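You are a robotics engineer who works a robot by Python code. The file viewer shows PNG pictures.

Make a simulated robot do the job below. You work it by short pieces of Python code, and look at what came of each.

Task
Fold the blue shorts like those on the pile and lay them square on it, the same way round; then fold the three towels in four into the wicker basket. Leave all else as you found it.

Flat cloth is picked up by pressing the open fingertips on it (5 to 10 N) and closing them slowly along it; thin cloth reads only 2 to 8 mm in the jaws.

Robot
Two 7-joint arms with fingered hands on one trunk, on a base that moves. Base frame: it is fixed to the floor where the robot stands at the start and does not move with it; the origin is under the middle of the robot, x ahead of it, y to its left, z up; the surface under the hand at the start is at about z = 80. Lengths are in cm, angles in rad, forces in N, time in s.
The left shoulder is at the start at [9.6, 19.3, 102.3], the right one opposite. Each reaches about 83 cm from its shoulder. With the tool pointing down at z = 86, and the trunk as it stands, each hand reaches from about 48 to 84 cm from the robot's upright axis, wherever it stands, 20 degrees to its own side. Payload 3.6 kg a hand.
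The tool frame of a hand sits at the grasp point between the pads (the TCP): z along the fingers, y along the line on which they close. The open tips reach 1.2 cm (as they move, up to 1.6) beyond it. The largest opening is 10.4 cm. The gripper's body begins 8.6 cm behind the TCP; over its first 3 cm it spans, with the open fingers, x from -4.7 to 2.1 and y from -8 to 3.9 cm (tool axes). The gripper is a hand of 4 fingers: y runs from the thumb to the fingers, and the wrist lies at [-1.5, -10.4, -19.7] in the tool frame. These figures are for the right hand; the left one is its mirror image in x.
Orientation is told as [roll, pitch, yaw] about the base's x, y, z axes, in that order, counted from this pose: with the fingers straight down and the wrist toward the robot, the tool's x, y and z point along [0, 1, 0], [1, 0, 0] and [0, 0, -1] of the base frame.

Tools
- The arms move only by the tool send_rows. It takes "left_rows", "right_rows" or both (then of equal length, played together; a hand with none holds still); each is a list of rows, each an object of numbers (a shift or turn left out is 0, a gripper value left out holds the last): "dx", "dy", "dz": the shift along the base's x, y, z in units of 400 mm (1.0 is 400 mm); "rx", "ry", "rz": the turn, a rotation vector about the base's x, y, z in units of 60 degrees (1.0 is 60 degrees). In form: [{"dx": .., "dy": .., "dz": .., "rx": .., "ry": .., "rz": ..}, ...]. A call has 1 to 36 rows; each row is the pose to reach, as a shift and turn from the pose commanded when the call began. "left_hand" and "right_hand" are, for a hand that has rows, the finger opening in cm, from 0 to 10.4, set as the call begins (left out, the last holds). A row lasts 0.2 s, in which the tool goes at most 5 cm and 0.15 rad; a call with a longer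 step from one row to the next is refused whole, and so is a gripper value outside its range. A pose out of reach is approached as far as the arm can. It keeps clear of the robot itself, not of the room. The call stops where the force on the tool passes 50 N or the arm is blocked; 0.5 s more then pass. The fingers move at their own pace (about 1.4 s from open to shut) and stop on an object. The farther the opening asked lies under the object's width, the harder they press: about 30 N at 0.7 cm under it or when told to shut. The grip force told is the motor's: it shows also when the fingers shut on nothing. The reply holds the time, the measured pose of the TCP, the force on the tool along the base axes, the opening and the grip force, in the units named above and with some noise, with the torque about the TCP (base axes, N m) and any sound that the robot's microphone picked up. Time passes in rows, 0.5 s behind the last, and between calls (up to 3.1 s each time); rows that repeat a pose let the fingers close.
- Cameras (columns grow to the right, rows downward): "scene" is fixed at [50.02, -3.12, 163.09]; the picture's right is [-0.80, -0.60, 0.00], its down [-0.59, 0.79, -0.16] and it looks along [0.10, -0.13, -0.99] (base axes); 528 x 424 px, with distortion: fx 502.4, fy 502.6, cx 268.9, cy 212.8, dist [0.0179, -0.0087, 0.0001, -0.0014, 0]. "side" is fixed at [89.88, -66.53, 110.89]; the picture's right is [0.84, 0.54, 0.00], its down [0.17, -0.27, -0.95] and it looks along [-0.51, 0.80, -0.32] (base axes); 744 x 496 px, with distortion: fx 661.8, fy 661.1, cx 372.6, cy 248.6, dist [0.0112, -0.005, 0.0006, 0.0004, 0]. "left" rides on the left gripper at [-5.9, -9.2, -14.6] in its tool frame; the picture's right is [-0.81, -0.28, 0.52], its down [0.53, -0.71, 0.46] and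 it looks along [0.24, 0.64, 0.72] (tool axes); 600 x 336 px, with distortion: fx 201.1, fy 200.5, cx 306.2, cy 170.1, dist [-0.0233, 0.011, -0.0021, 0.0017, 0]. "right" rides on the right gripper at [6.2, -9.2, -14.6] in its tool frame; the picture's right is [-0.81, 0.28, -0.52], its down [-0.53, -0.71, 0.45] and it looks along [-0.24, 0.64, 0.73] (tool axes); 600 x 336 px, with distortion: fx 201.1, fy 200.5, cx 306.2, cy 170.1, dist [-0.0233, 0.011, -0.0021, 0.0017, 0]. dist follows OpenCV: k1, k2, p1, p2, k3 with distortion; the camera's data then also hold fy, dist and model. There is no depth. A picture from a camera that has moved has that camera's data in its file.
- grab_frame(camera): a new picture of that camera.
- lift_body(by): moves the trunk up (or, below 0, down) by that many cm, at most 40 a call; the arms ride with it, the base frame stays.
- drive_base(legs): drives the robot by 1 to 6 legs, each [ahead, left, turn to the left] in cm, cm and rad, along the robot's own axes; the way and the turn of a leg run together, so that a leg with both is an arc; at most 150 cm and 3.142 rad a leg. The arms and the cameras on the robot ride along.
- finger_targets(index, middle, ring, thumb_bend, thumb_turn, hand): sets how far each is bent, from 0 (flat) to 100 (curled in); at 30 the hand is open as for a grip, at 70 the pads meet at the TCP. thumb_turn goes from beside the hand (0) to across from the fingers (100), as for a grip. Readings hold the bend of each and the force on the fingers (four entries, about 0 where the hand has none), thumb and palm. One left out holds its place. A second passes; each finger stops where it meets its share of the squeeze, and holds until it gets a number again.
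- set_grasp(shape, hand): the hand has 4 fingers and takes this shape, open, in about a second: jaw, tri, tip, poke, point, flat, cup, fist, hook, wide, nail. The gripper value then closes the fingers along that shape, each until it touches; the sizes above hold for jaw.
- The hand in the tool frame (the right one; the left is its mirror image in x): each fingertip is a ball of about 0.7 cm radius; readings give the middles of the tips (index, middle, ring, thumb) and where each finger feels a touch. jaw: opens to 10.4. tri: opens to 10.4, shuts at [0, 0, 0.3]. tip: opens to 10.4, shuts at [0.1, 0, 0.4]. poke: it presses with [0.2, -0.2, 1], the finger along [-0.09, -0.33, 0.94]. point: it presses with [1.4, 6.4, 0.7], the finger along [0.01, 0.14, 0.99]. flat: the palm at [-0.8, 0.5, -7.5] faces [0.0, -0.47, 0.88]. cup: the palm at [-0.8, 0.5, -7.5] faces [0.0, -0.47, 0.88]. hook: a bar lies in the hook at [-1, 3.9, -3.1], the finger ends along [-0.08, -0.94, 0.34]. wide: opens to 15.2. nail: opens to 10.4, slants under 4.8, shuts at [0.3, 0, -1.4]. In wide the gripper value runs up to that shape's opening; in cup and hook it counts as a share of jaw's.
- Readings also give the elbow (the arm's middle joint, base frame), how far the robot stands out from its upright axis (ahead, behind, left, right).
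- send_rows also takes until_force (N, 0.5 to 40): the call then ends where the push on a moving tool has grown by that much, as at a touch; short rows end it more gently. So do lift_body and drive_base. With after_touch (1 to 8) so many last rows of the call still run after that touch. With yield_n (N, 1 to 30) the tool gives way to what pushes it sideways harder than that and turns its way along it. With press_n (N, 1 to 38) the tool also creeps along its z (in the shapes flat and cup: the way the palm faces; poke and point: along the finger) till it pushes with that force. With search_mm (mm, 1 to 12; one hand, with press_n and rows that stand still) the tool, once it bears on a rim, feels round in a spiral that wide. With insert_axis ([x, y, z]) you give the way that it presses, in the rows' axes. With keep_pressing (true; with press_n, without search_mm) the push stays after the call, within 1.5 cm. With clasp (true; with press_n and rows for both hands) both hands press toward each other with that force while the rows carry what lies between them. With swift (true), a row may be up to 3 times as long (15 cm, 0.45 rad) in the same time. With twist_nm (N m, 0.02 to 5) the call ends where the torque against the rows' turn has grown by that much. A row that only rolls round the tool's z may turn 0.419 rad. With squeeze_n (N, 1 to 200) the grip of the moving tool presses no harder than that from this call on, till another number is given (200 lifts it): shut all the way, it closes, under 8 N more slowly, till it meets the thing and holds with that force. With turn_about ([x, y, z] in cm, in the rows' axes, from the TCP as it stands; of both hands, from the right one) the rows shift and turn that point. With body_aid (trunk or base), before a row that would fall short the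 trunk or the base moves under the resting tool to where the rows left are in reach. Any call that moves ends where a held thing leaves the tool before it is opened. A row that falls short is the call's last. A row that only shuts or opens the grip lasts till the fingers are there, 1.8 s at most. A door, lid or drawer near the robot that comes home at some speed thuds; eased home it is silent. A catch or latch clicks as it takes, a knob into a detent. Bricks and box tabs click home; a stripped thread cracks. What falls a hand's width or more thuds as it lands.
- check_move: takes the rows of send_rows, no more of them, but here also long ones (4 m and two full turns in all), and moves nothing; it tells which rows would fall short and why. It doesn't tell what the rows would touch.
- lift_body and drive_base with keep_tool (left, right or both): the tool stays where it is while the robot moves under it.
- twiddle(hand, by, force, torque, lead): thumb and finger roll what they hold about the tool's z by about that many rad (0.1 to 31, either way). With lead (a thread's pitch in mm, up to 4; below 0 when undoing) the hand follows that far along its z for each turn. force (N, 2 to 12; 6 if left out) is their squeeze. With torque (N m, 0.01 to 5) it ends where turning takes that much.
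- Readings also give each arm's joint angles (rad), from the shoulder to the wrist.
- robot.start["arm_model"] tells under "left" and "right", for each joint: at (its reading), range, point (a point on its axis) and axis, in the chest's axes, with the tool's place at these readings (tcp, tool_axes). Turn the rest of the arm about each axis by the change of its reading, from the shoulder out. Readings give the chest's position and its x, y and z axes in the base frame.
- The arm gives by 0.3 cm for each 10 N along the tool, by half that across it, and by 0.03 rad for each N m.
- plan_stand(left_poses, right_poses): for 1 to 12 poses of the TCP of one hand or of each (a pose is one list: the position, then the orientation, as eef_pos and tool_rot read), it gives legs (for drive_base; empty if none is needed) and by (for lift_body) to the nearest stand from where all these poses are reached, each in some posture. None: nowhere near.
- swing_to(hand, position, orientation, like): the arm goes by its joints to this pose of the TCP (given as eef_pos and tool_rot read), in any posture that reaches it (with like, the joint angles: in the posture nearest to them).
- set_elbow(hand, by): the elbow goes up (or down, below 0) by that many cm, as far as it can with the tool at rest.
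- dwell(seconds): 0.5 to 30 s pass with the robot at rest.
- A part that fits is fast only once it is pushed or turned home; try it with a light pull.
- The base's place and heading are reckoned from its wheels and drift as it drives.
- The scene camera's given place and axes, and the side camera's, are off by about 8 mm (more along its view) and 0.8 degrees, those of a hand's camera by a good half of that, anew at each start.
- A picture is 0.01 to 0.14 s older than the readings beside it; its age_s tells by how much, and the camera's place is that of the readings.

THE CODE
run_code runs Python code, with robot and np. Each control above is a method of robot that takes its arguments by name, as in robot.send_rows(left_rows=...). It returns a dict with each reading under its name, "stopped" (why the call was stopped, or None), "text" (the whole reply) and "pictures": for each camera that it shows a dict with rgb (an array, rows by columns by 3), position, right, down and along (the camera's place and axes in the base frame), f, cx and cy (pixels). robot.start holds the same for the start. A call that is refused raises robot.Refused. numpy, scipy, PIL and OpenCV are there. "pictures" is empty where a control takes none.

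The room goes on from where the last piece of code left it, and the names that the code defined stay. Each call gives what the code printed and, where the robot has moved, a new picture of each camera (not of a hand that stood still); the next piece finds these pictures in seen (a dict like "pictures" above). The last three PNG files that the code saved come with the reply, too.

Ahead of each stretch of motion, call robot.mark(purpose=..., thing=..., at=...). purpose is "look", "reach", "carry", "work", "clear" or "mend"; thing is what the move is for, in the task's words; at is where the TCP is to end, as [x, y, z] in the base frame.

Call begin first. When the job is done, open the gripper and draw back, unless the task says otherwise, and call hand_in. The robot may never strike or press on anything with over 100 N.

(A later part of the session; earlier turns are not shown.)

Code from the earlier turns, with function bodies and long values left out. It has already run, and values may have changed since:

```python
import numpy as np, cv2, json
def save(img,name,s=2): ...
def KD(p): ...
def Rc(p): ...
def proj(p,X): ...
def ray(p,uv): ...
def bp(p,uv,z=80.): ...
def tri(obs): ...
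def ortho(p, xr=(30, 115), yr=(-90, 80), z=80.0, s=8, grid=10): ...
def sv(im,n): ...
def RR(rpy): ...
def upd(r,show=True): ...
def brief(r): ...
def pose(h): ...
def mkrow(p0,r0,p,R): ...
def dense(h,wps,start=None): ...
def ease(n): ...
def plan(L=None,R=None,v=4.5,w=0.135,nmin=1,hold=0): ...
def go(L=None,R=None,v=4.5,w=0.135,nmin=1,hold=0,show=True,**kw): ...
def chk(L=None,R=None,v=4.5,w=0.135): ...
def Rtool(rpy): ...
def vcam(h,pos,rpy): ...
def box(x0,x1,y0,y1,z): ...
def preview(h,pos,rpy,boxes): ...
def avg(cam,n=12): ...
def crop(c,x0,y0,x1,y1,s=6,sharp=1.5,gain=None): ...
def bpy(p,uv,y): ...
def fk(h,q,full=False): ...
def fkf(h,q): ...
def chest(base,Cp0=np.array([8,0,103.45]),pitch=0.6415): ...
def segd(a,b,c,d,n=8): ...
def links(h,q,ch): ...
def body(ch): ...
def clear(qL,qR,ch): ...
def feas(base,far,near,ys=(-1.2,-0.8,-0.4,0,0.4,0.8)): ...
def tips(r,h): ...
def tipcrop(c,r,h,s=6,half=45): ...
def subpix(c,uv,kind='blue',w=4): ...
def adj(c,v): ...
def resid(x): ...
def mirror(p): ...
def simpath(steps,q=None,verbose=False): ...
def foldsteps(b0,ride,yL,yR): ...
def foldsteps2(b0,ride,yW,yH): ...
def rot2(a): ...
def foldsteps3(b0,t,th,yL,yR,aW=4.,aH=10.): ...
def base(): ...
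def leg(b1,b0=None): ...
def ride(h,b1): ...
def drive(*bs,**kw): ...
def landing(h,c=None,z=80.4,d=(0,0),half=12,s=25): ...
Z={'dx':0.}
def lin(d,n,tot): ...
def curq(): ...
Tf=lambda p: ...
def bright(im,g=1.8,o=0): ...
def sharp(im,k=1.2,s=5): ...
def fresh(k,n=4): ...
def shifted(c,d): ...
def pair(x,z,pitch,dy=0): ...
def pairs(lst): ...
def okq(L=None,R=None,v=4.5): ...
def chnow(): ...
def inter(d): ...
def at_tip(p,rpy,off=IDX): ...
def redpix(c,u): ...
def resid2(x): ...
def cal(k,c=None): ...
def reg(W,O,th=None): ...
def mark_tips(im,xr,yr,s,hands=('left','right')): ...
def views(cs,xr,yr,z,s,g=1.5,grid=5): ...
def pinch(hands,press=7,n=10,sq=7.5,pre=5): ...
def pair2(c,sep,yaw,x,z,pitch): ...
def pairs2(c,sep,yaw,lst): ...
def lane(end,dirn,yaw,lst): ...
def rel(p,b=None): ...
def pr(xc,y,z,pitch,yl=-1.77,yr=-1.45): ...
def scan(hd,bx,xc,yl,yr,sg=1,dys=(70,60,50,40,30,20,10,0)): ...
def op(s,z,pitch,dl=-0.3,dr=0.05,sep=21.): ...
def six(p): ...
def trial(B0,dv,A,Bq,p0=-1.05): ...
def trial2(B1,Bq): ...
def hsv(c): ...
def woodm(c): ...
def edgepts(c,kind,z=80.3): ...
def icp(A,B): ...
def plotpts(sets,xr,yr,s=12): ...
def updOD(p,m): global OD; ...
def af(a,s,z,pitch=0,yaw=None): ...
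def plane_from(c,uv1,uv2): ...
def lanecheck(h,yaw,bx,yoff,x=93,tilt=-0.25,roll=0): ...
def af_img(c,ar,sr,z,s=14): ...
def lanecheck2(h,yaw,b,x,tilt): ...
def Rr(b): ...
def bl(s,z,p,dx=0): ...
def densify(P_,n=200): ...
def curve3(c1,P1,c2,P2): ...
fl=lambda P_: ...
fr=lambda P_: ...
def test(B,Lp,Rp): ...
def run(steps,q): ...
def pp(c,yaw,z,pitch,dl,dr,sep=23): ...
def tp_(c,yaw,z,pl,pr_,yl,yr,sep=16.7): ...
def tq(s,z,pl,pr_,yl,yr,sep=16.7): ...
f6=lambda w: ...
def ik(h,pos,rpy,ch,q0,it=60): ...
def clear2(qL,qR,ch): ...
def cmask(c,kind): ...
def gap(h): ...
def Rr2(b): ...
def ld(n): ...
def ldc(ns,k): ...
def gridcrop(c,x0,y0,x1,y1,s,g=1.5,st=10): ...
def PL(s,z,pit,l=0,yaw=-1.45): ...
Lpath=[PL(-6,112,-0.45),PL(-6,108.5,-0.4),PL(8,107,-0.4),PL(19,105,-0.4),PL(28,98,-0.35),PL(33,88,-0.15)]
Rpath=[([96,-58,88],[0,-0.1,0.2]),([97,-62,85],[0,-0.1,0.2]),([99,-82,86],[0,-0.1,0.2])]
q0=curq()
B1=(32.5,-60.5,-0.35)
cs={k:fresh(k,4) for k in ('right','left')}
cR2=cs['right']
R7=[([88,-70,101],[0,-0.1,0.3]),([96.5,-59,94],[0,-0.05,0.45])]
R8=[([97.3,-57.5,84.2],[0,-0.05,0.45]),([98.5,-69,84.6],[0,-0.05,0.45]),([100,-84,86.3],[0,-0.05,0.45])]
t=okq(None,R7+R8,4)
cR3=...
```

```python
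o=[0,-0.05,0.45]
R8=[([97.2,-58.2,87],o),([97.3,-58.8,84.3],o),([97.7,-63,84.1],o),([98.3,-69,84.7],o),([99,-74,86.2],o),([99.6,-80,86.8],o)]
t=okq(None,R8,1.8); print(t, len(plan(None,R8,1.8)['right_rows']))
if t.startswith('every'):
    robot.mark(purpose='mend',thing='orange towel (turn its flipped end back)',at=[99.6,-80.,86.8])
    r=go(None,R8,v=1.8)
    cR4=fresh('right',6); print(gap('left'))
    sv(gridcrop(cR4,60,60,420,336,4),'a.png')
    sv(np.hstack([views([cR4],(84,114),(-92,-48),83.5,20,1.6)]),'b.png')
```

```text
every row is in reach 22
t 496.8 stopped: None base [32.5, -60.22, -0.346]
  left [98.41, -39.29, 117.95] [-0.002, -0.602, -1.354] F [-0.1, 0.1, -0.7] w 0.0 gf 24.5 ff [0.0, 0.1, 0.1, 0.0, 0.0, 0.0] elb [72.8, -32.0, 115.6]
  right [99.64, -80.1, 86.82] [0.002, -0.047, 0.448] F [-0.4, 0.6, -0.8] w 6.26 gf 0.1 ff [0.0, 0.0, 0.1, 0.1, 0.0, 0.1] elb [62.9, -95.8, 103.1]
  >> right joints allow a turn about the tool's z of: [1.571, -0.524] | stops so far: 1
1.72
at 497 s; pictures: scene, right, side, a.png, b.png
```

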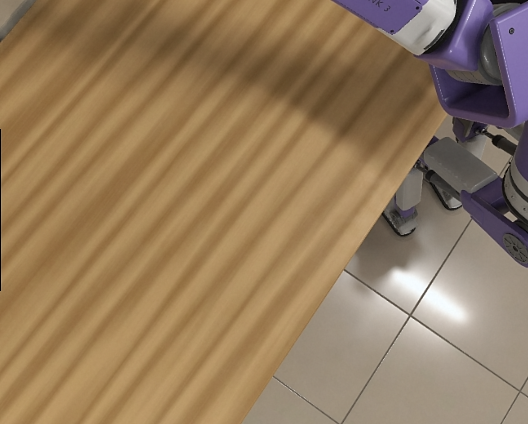

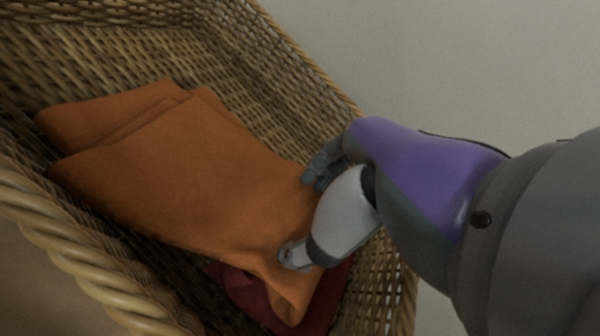

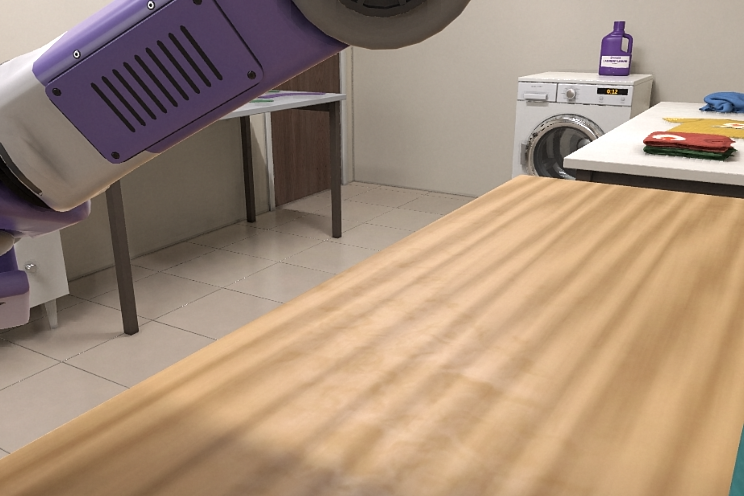

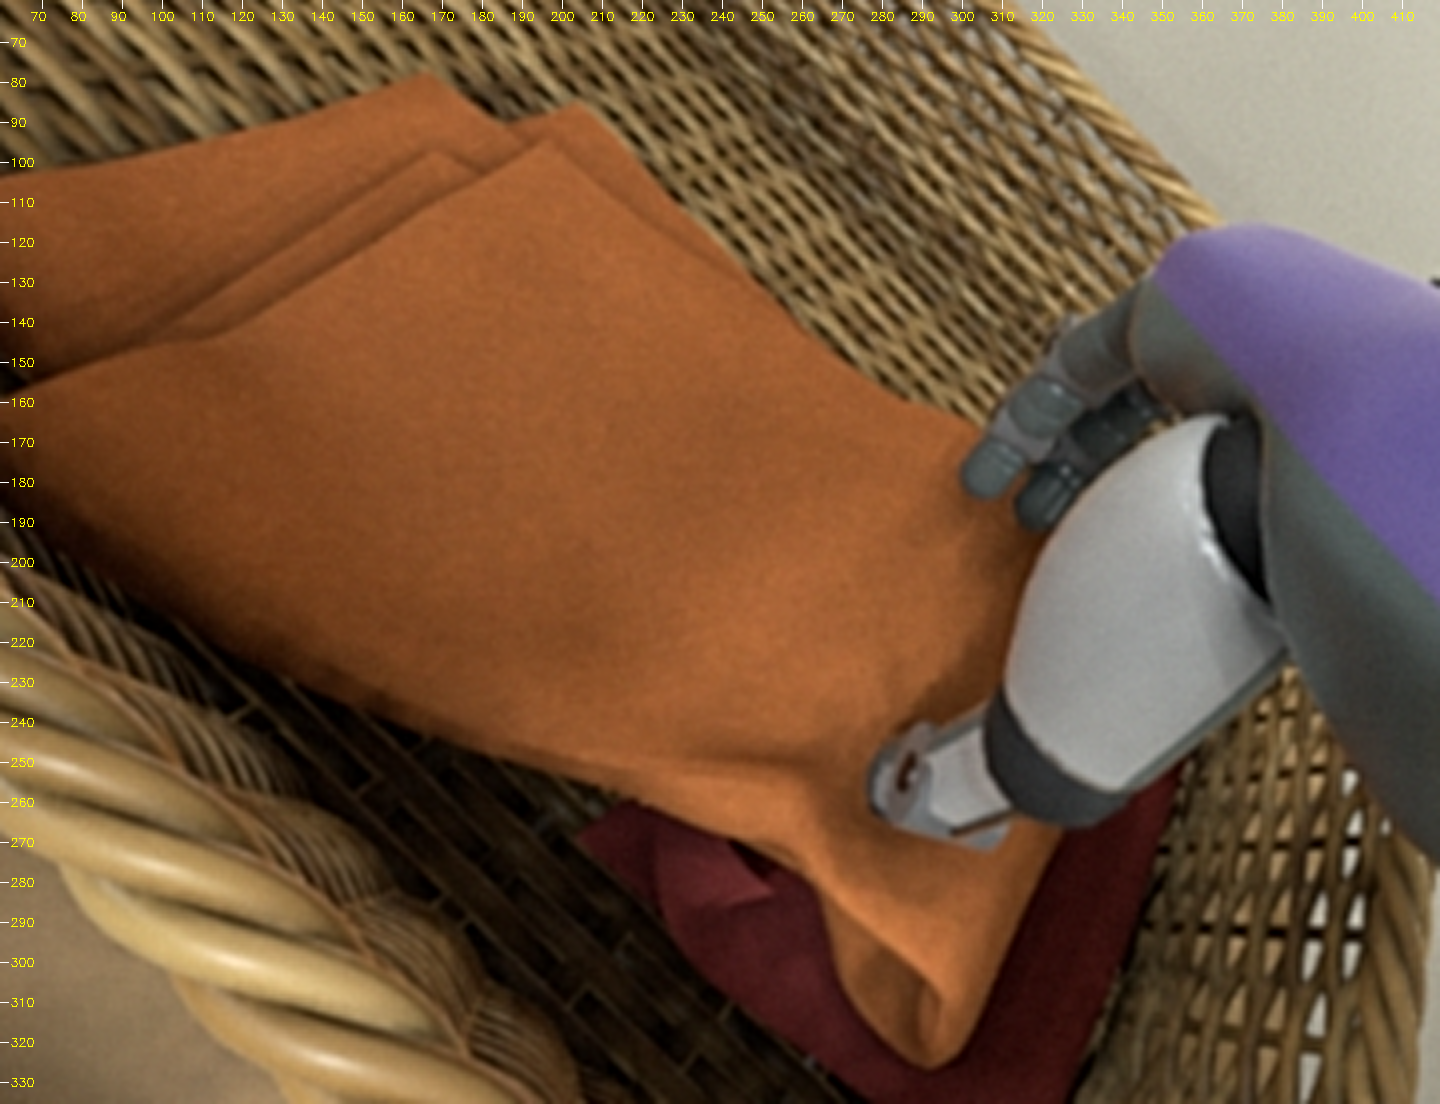

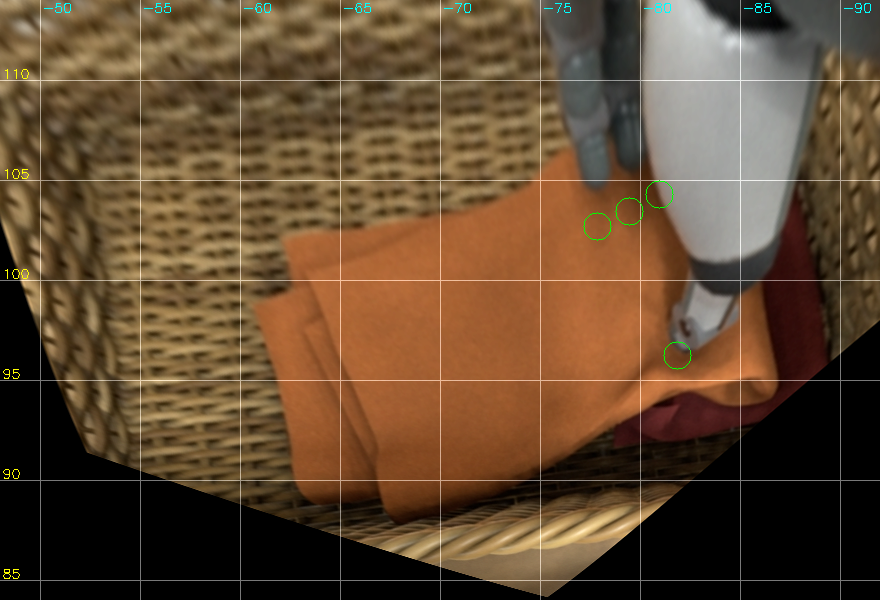

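```python
R9=[([99.3,-80,92],[0,-0.05,0.45]),([95,-83,98],[0,-0.05,0.35]),([90,-88,100],[0,-0.05,0.25])]
t=okq(None,R9,3.5); print(t)
if t.startswith('every'):
    robot.mark(purpose='clear',thing='orange towel',at=[90.,-88.,100.])
    r=go(None,R9,v=3.5)
    cR5=fresh('right',8); print(gap('left'))
    sv(gridcrop(cR5,90,40,340,260,5,1.8),'a.png')
    sv(np.hstack([views([cR5],(84,116),(-96,-44),83.5,20,1.8)]),'b.png')
```

```text
every row is in reach
t 499.2 stopped: None base [32.5, -60.22, -0.346]
  left [98.41, -39.29, 117.95] [-0.002, -0.602, -1.354] F [0.3, 0.0, -0.9] w 0.0 gf 24.5 ff [0.1, 0.0, 0.0, 0.0, 0.0, 0.0] elb [72.8, -31.9, 115.5]
  right [90.0, -87.96, 99.98] [-0.005, -0.054, 0.255] F [-0.5, 0.0, -0.8] w 5.9 gf 0.0 ff [0.1, 0.0, 0.0, 0.0, 0.0, 0.0] elb [54.7, -104.6, 109.9]
  >> right joints allow a turn about the tool's z of: [2.094, -1.222] | stops so far: 1
1.72
at 499 s; pictures: scene, right, side, a.png, b.png
```

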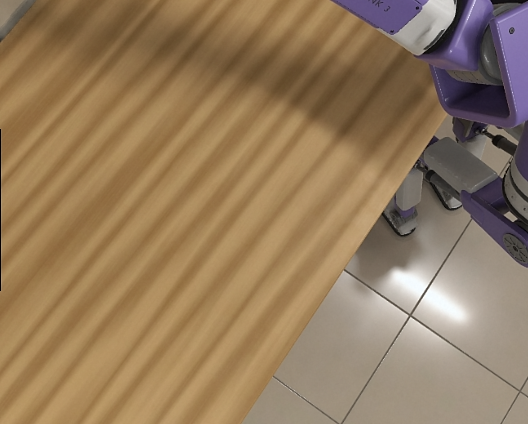

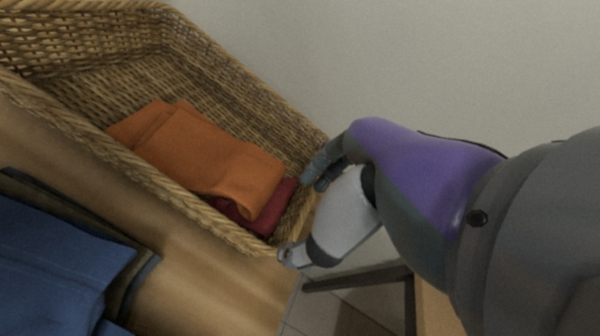

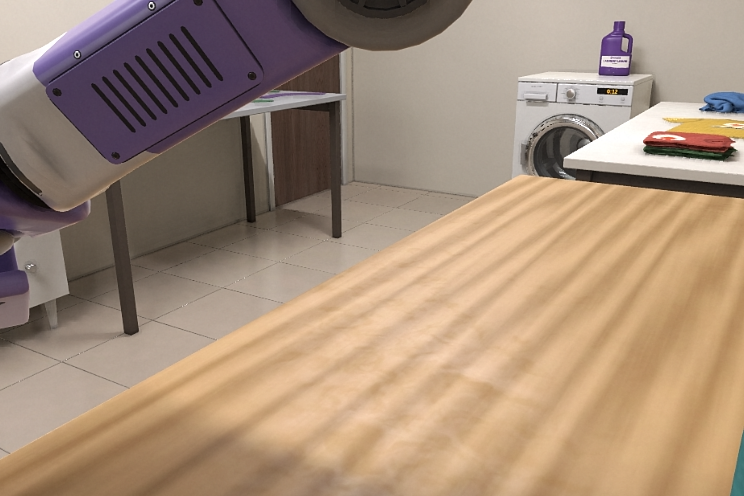

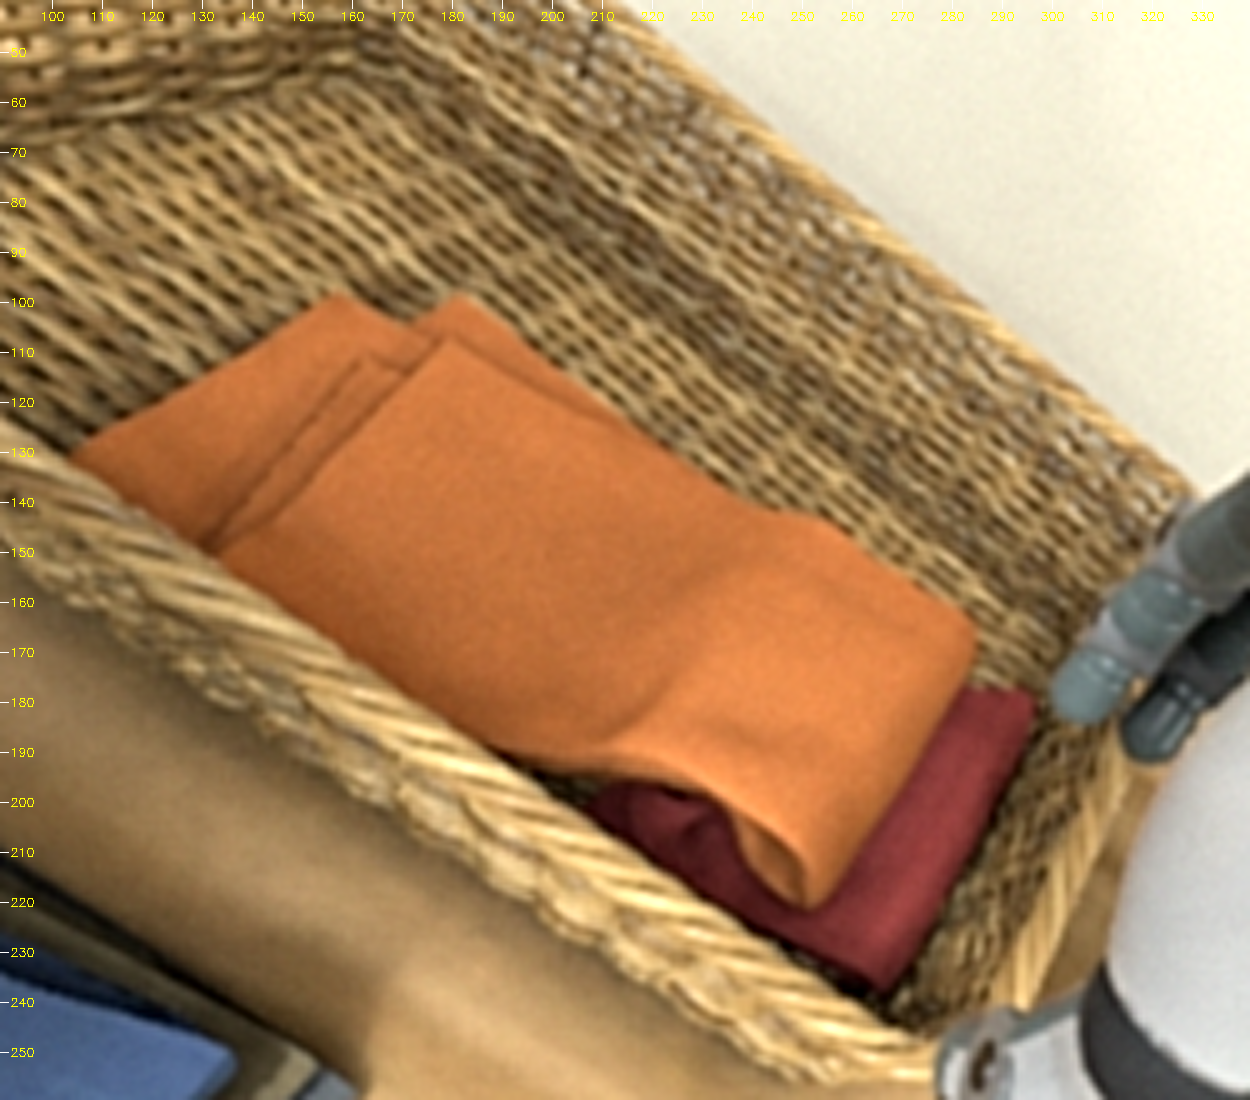

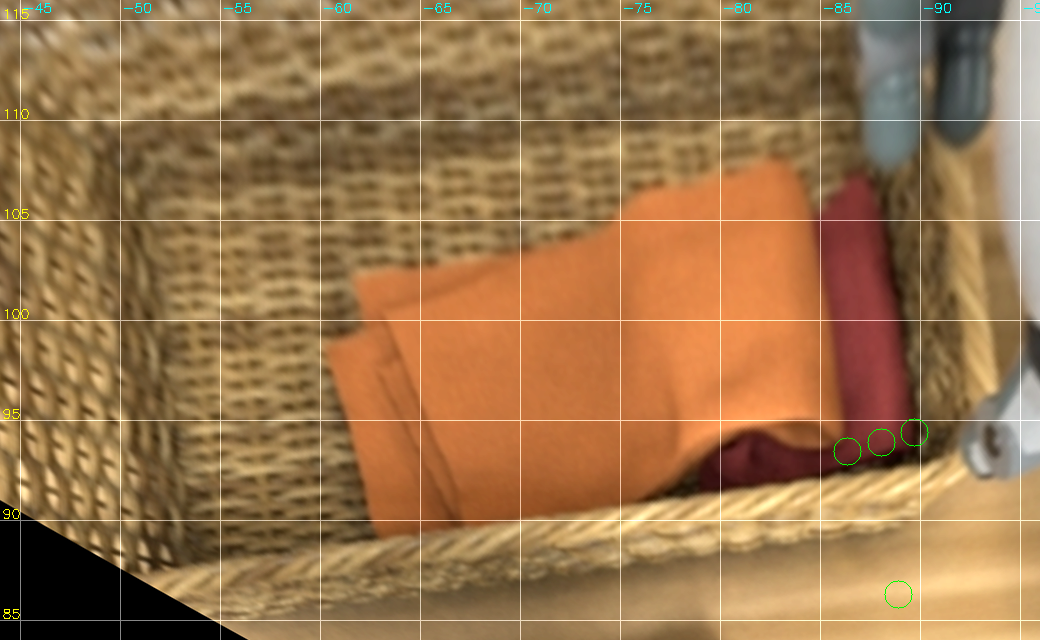

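```python
o=[0,-0.02,0.4]
R10=[([94,-77,95],[0,-0.04,0.35]),([95.9,-70.5,88],o),([96,-70,83.8],o)]
t=okq(None,R10+[([96.8,-61.5,83.4],o)],3); print(t)
if t.startswith('every'):
    robot.mark(purpose='mend',thing='orange towel (slide it off the red one)',at=[96.8,-61.5,83.4])
    r=go(None,R10,v=3)
    rows=[dict(Z) for _ in range(3)]+[{'dx':0.8*s/40,'dy':8.3*s/40} for s in ease(9)]
    r=upd(robot.send_rows(right_rows=rows,press_n=3.5))
    cR6=fresh('right',6); print(gap('left'))
    sv(gridcrop(cR6,60,60,460,336,3,1.7),'a.png')
    sv(np.hstack([views([cR6],(84,114),(-92,-46),82.5,20,1.7)]),'b.png')
```

```text
every row is in reach
t 502.1 stopped: None base [32.5, -60.22, -0.346]
  left [98.41, -39.27, 117.95] [-0.002, -0.602, -1.354] F [0.1, 0.2, -0.7] w 0.0 gf 23.4 ff [0.0, 0.1, 0.0, 0.0, 0.1, 0.1] elb [72.9, -31.7, 115.1]
  right [95.99, -69.98, 83.81] [0.007, -0.023, 0.396] F [-0.7, 0.3, -0.7] w 5.9 gf 0.2 ff [0.0, 0.1, 0.0, 0.0, 0.1, 0.0] elb [63.9, -93.6, 103.3]
  >> right joints allow a turn about the tool's z of: [1.396, -0.873] | stops so far: 1
t 505.0 stopped: None base [32.5, -60.22, -0.346]
  left [98.39, -39.31, 117.97] [-0.002, -0.602, -1.354] F [0.0, 0.1, -0.9] w 0.0 gf 24.3 ff [0.0, 0.0, 0.0, 0.1, 0.0, 0.0] elb [72.9, -31.6, 115.0]
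  right [96.86, -61.79, 83.27] [0.005, -0.023, 0.395] F [-0.7, -0.7, 2.8] w 4.07 gf 0.7 ff [0.1, 0.0, 0.0, 0.1, 0.1, 0.0] elb [65.9, -86.7, 102.7]
  >> right joints allow a turn about the tool's z of: [0.873, -0.698] | stops so far: 1
1.72
at 505 s; pictures: scene, right, side, a.png, b.png
```

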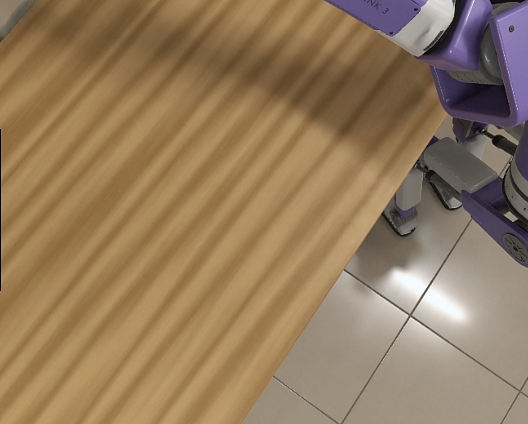

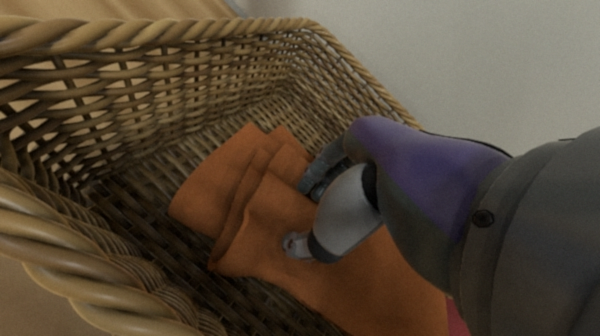

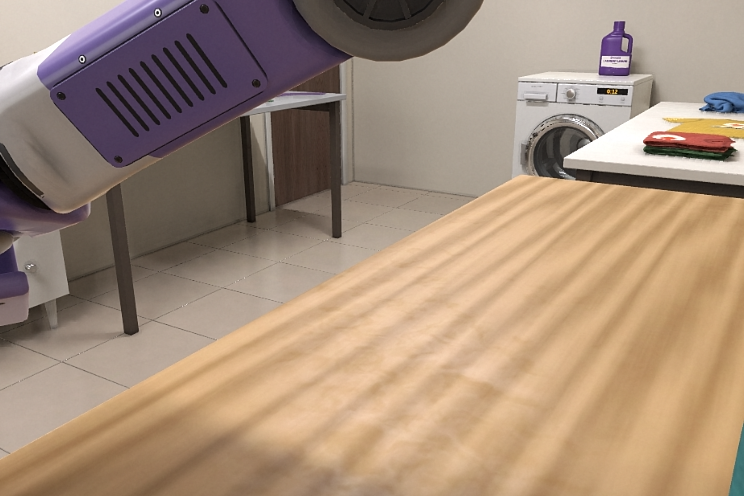

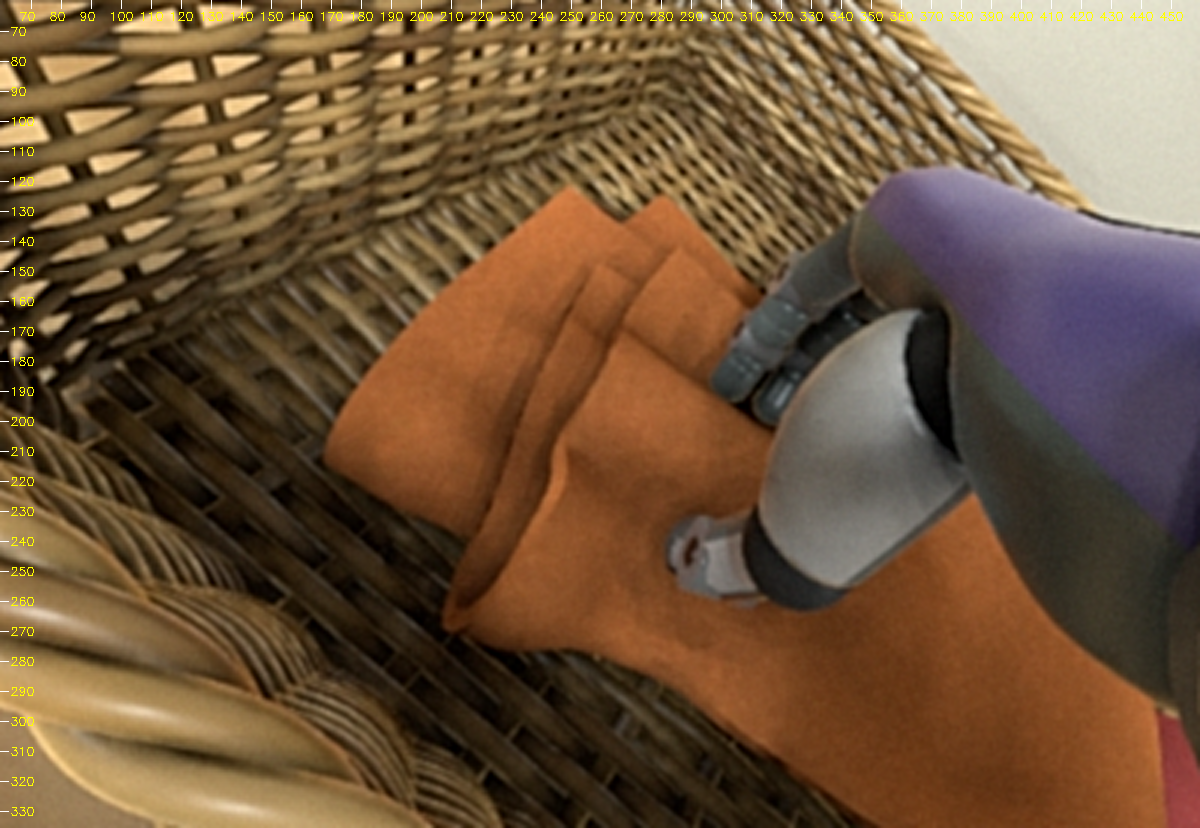

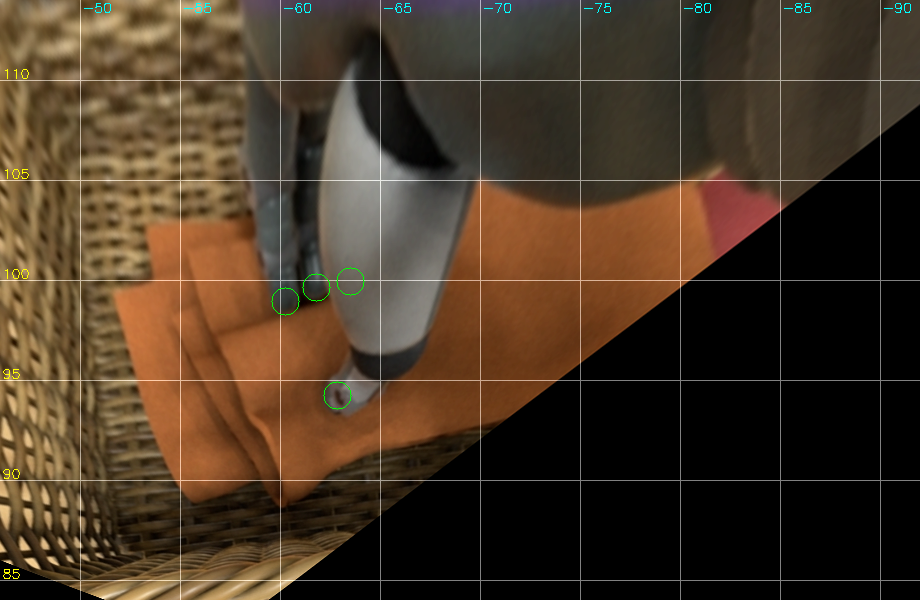

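```python
p,o_=pose('right')
R11=[(p+[0,0,3],o),([96.5,-66,92],[0,-0.04,0.38]),([94,-78,98],[0,-0.05,0.3]),([92,-88,99],[0,-0.05,0.25])]
t=okq(None,R11,3.5); print(t)
if t.startswith('every'):
    robot.mark(purpose='clear',thing='orange towel',at=[92.,-88.,99.])
    r=go(None,R11,v=3.5)
    cR7=fresh('right',8); print(gap('left'))
    sv(gridcrop(cR7,50,40,330,280,5,1.8),'a.png')
    sv(np.hstack([views([cR7],(84,116),(-96,-44),82.8,20,1.8)]),'b.png')
```

```text
every row is in reach
t 507.9 stopped: None base [32.5, -60.22, -0.346]
  left [98.42, -39.3, 117.94] [-0.002, -0.602, -1.354] F [0.0, -0.1, -0.9] w 0.0 gf 24.3 ff [0.0, 0.1, 0.0, 0.0, 0.1, 0.1] elb [72.9, -31.6, 115.1]
  right [91.95, -87.94, 98.8] [0.0, -0.049, 0.253] F [-0.6, 0.4, -0.8] w 5.87 gf 0.0 ff [0.1, 0.1, 0.1, 0.0, 0.0, 0.1] elb [56.3, -103.6, 108.7]
  >> right joints allow a turn about the tool's z of: [2.094, -1.047] | stops so far: 1
1.72
at 508 s; pictures: scene, right, side, a.png, b.png
```

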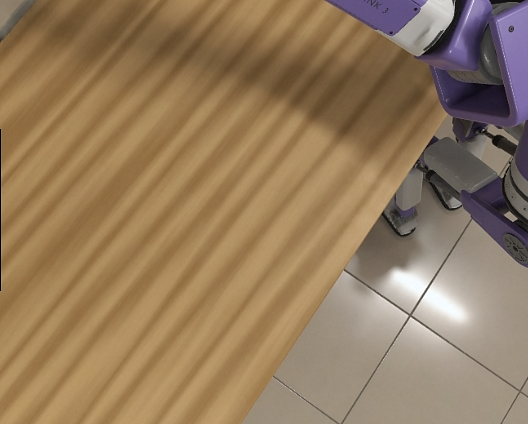

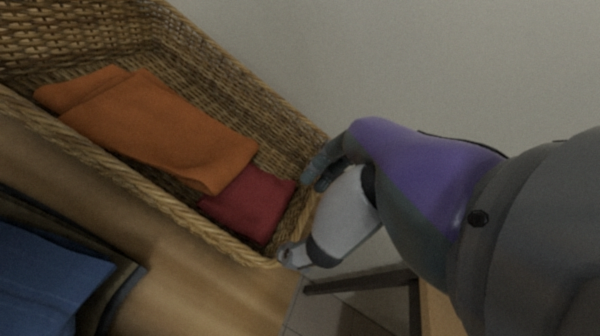

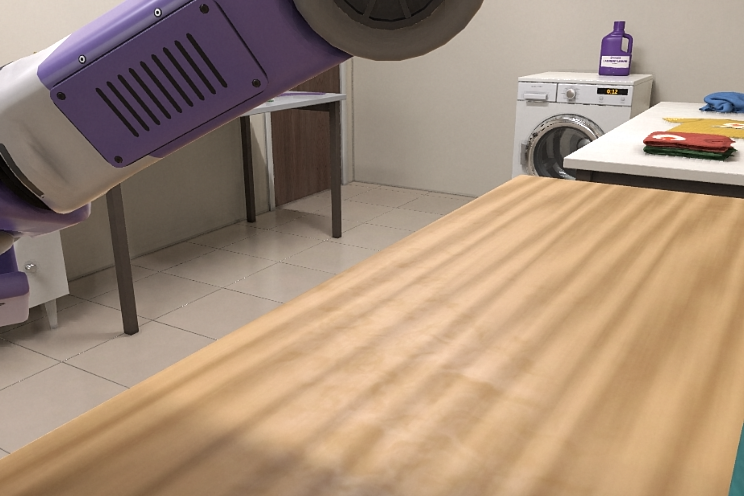

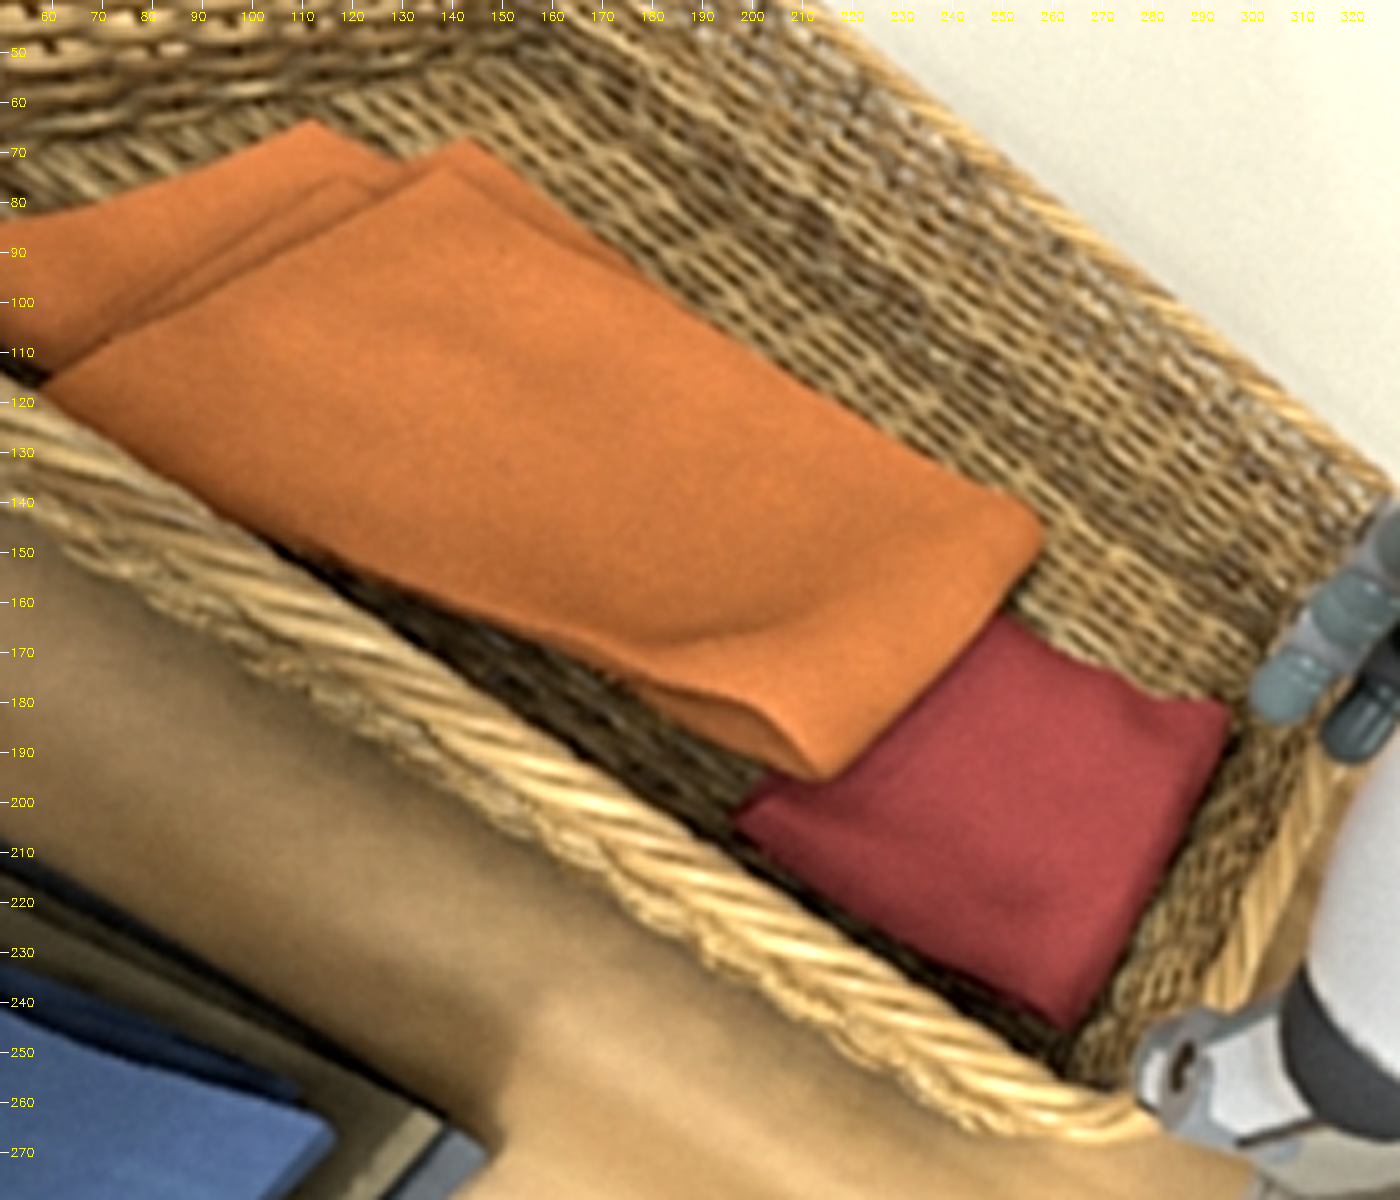

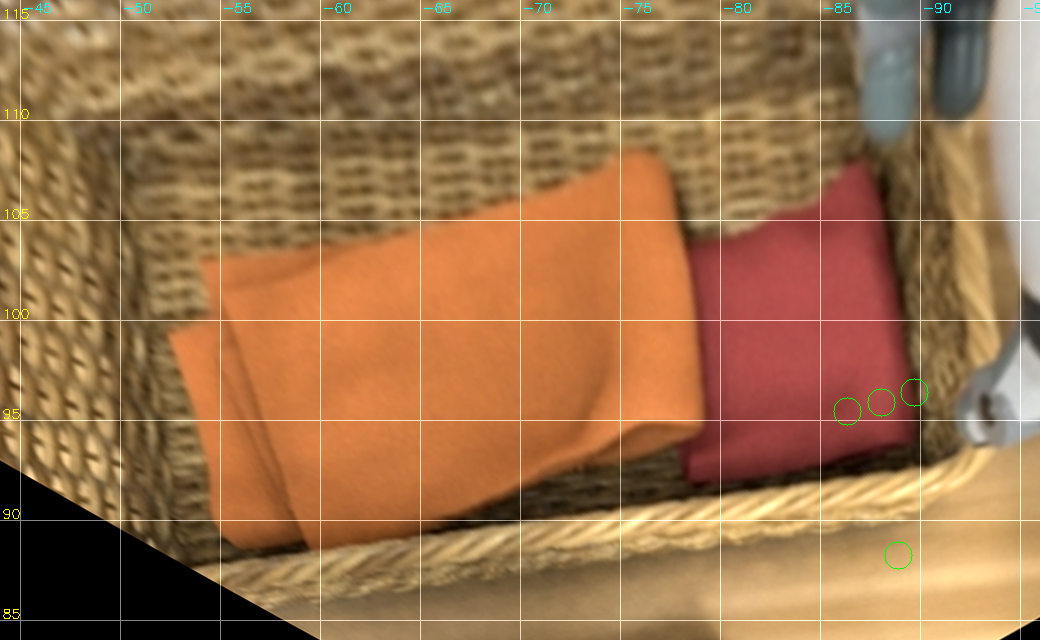

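```python
for nm,a,b in [('lead bottom',(234,108),(147,36)),('trail bottom',(178,99),(112,31)),('trail left',(146,88),(91,21)),('lead right',(254,92),(159,27))]:
    X,e=tri([(cR3,a),(cR2,b)]); print(nm,X.round(1),e)
sd=fresh('side',2); sc_=fresh('scene',2)
sv(np.hstack([crop(cR3,100,0,300,130,4,0.8,gain=(0,1.8)),crop(cR2,50,0,200,130,4,0.8,gain=(0,1.8))]),'a.png')
sv(np.hstack([views([cR2],(80,120),(-100,-40),90,12,1.6),views([cR3],(80,120),(-70,-35),90,12,1.6)]),'b.png')
```

```text
lead bottom [ 98.1 -46.5  93.1] [array([-0.4, -0. ]), array([0.3, 0. ])]
trail bottom [ 94.4 -43.5  91.9] [array([0.8, 0.5]), array([-0.6, -0.3])]
trail left [ 92.  -42.9  93.1] [array([0.3, 0.2]), array([-0.2, -0.2])]
lead right [100.9 -45.9  94.3] [array([ 0.8, -0.2]), array([-0.5,  0.1])]
at 508 s; pictures: a.png, b.png
```

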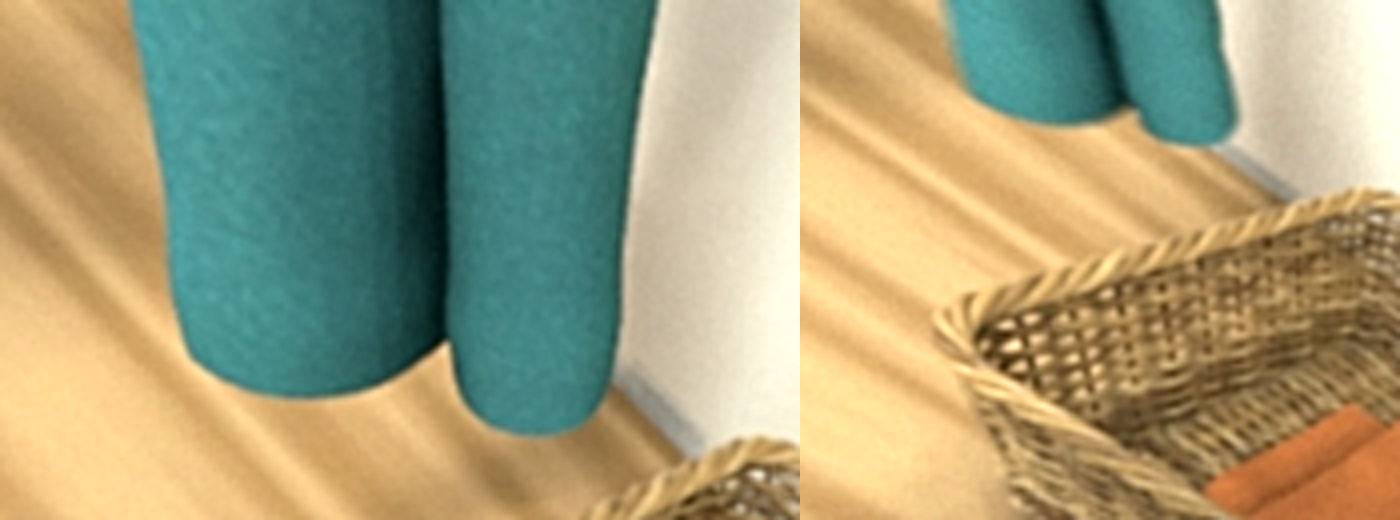

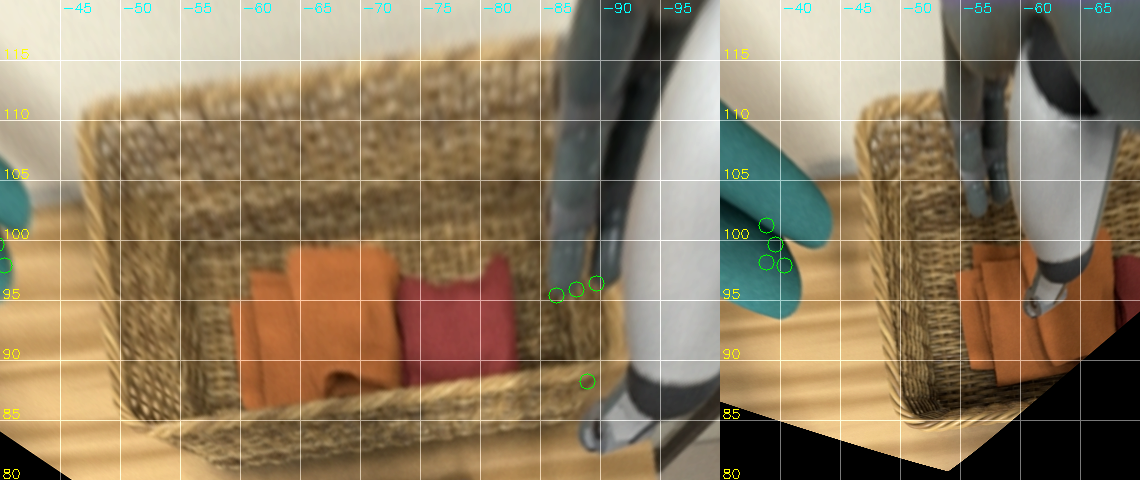

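```python
OL=np.array([95.6,-48.2]); dL=np.array([0.17,-0.985]); nL=np.array([0.985,0.17])
def PL(s,z,pit,l=0,yaw=-1.40): return ([*(OL+dL*s+nL*l),z],[0,pit,yaw])
L7=[PL(-11.5,114,-0.55,1.5),PL(-10.5,109.2,-0.42,0.3),PL(-2,107.5,-0.35),PL(8,107,-0.35),PL(16,107,-0.35),PL(22,106.2,-0.35)]
L8=[PL(27,102,-0.33),PL(31,97,-0.3),PL(34,92,-0.22),PL(35.5,88.5,-0.12)]
R12=[([86,-88.5,103],[0,-0.08,0.2]),([78,-89,106],[0,-0.12,0.16])]
t=okq(L7,R12,2.5); print(t,len(plan(L7,R12,2.5)['left_rows'])); t2=okq(L7+L8,R12,4); print(t2)
if t.startswith('every') and t2.startswith('every'):
    robot.mark(purpose='carry',thing='teal towel into the wicker basket',at=[float(x) for x in L7[-1][0]])
    r=go(L7,R12,v=2.5)
    print(gap('left'))
    cs={k:fresh(k,5) for k in ('right','left')}
    sv(gridcrop(cs['right'],40,0,320,220,5,1.6),'a.png'); sv(crop(cs['left'],0,0,600,336,2,0.8,gain=(0,1.3)),'b.png')
```

```text
every row is in reach 23
every row is in reach
t 512.8 stopped: None base [32.5, -60.22, -0.346]
  left [99.32, -69.9, 106.18] [-0.002, -0.354, -1.398] F [0.1, 0.2, -0.8] w 0.0 gf 24.0 ff [0.0, 0.0, 0.0, 0.0, 0.1, 0.0] elb [78.7, -39.7, 104.2]
  right [77.99, -89.01, 106.02] [0.002, -0.119, 0.157] F [-0.9, 0.1, -0.8] w 5.87 gf 0.1 ff [0.1, 0.0, 0.0, 0.0, 0.0, 0.1] elb [46.3, -109.4, 111.0]
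  >> left joints allow a turn about the tool's z of: [0.524, -2.793] | right joints allow a turn about the tool's z of: [1.745, -1.92] | stops so far: 1
1.72
at 513 s; pictures: scene, right, left, side, a.png, b.png
```

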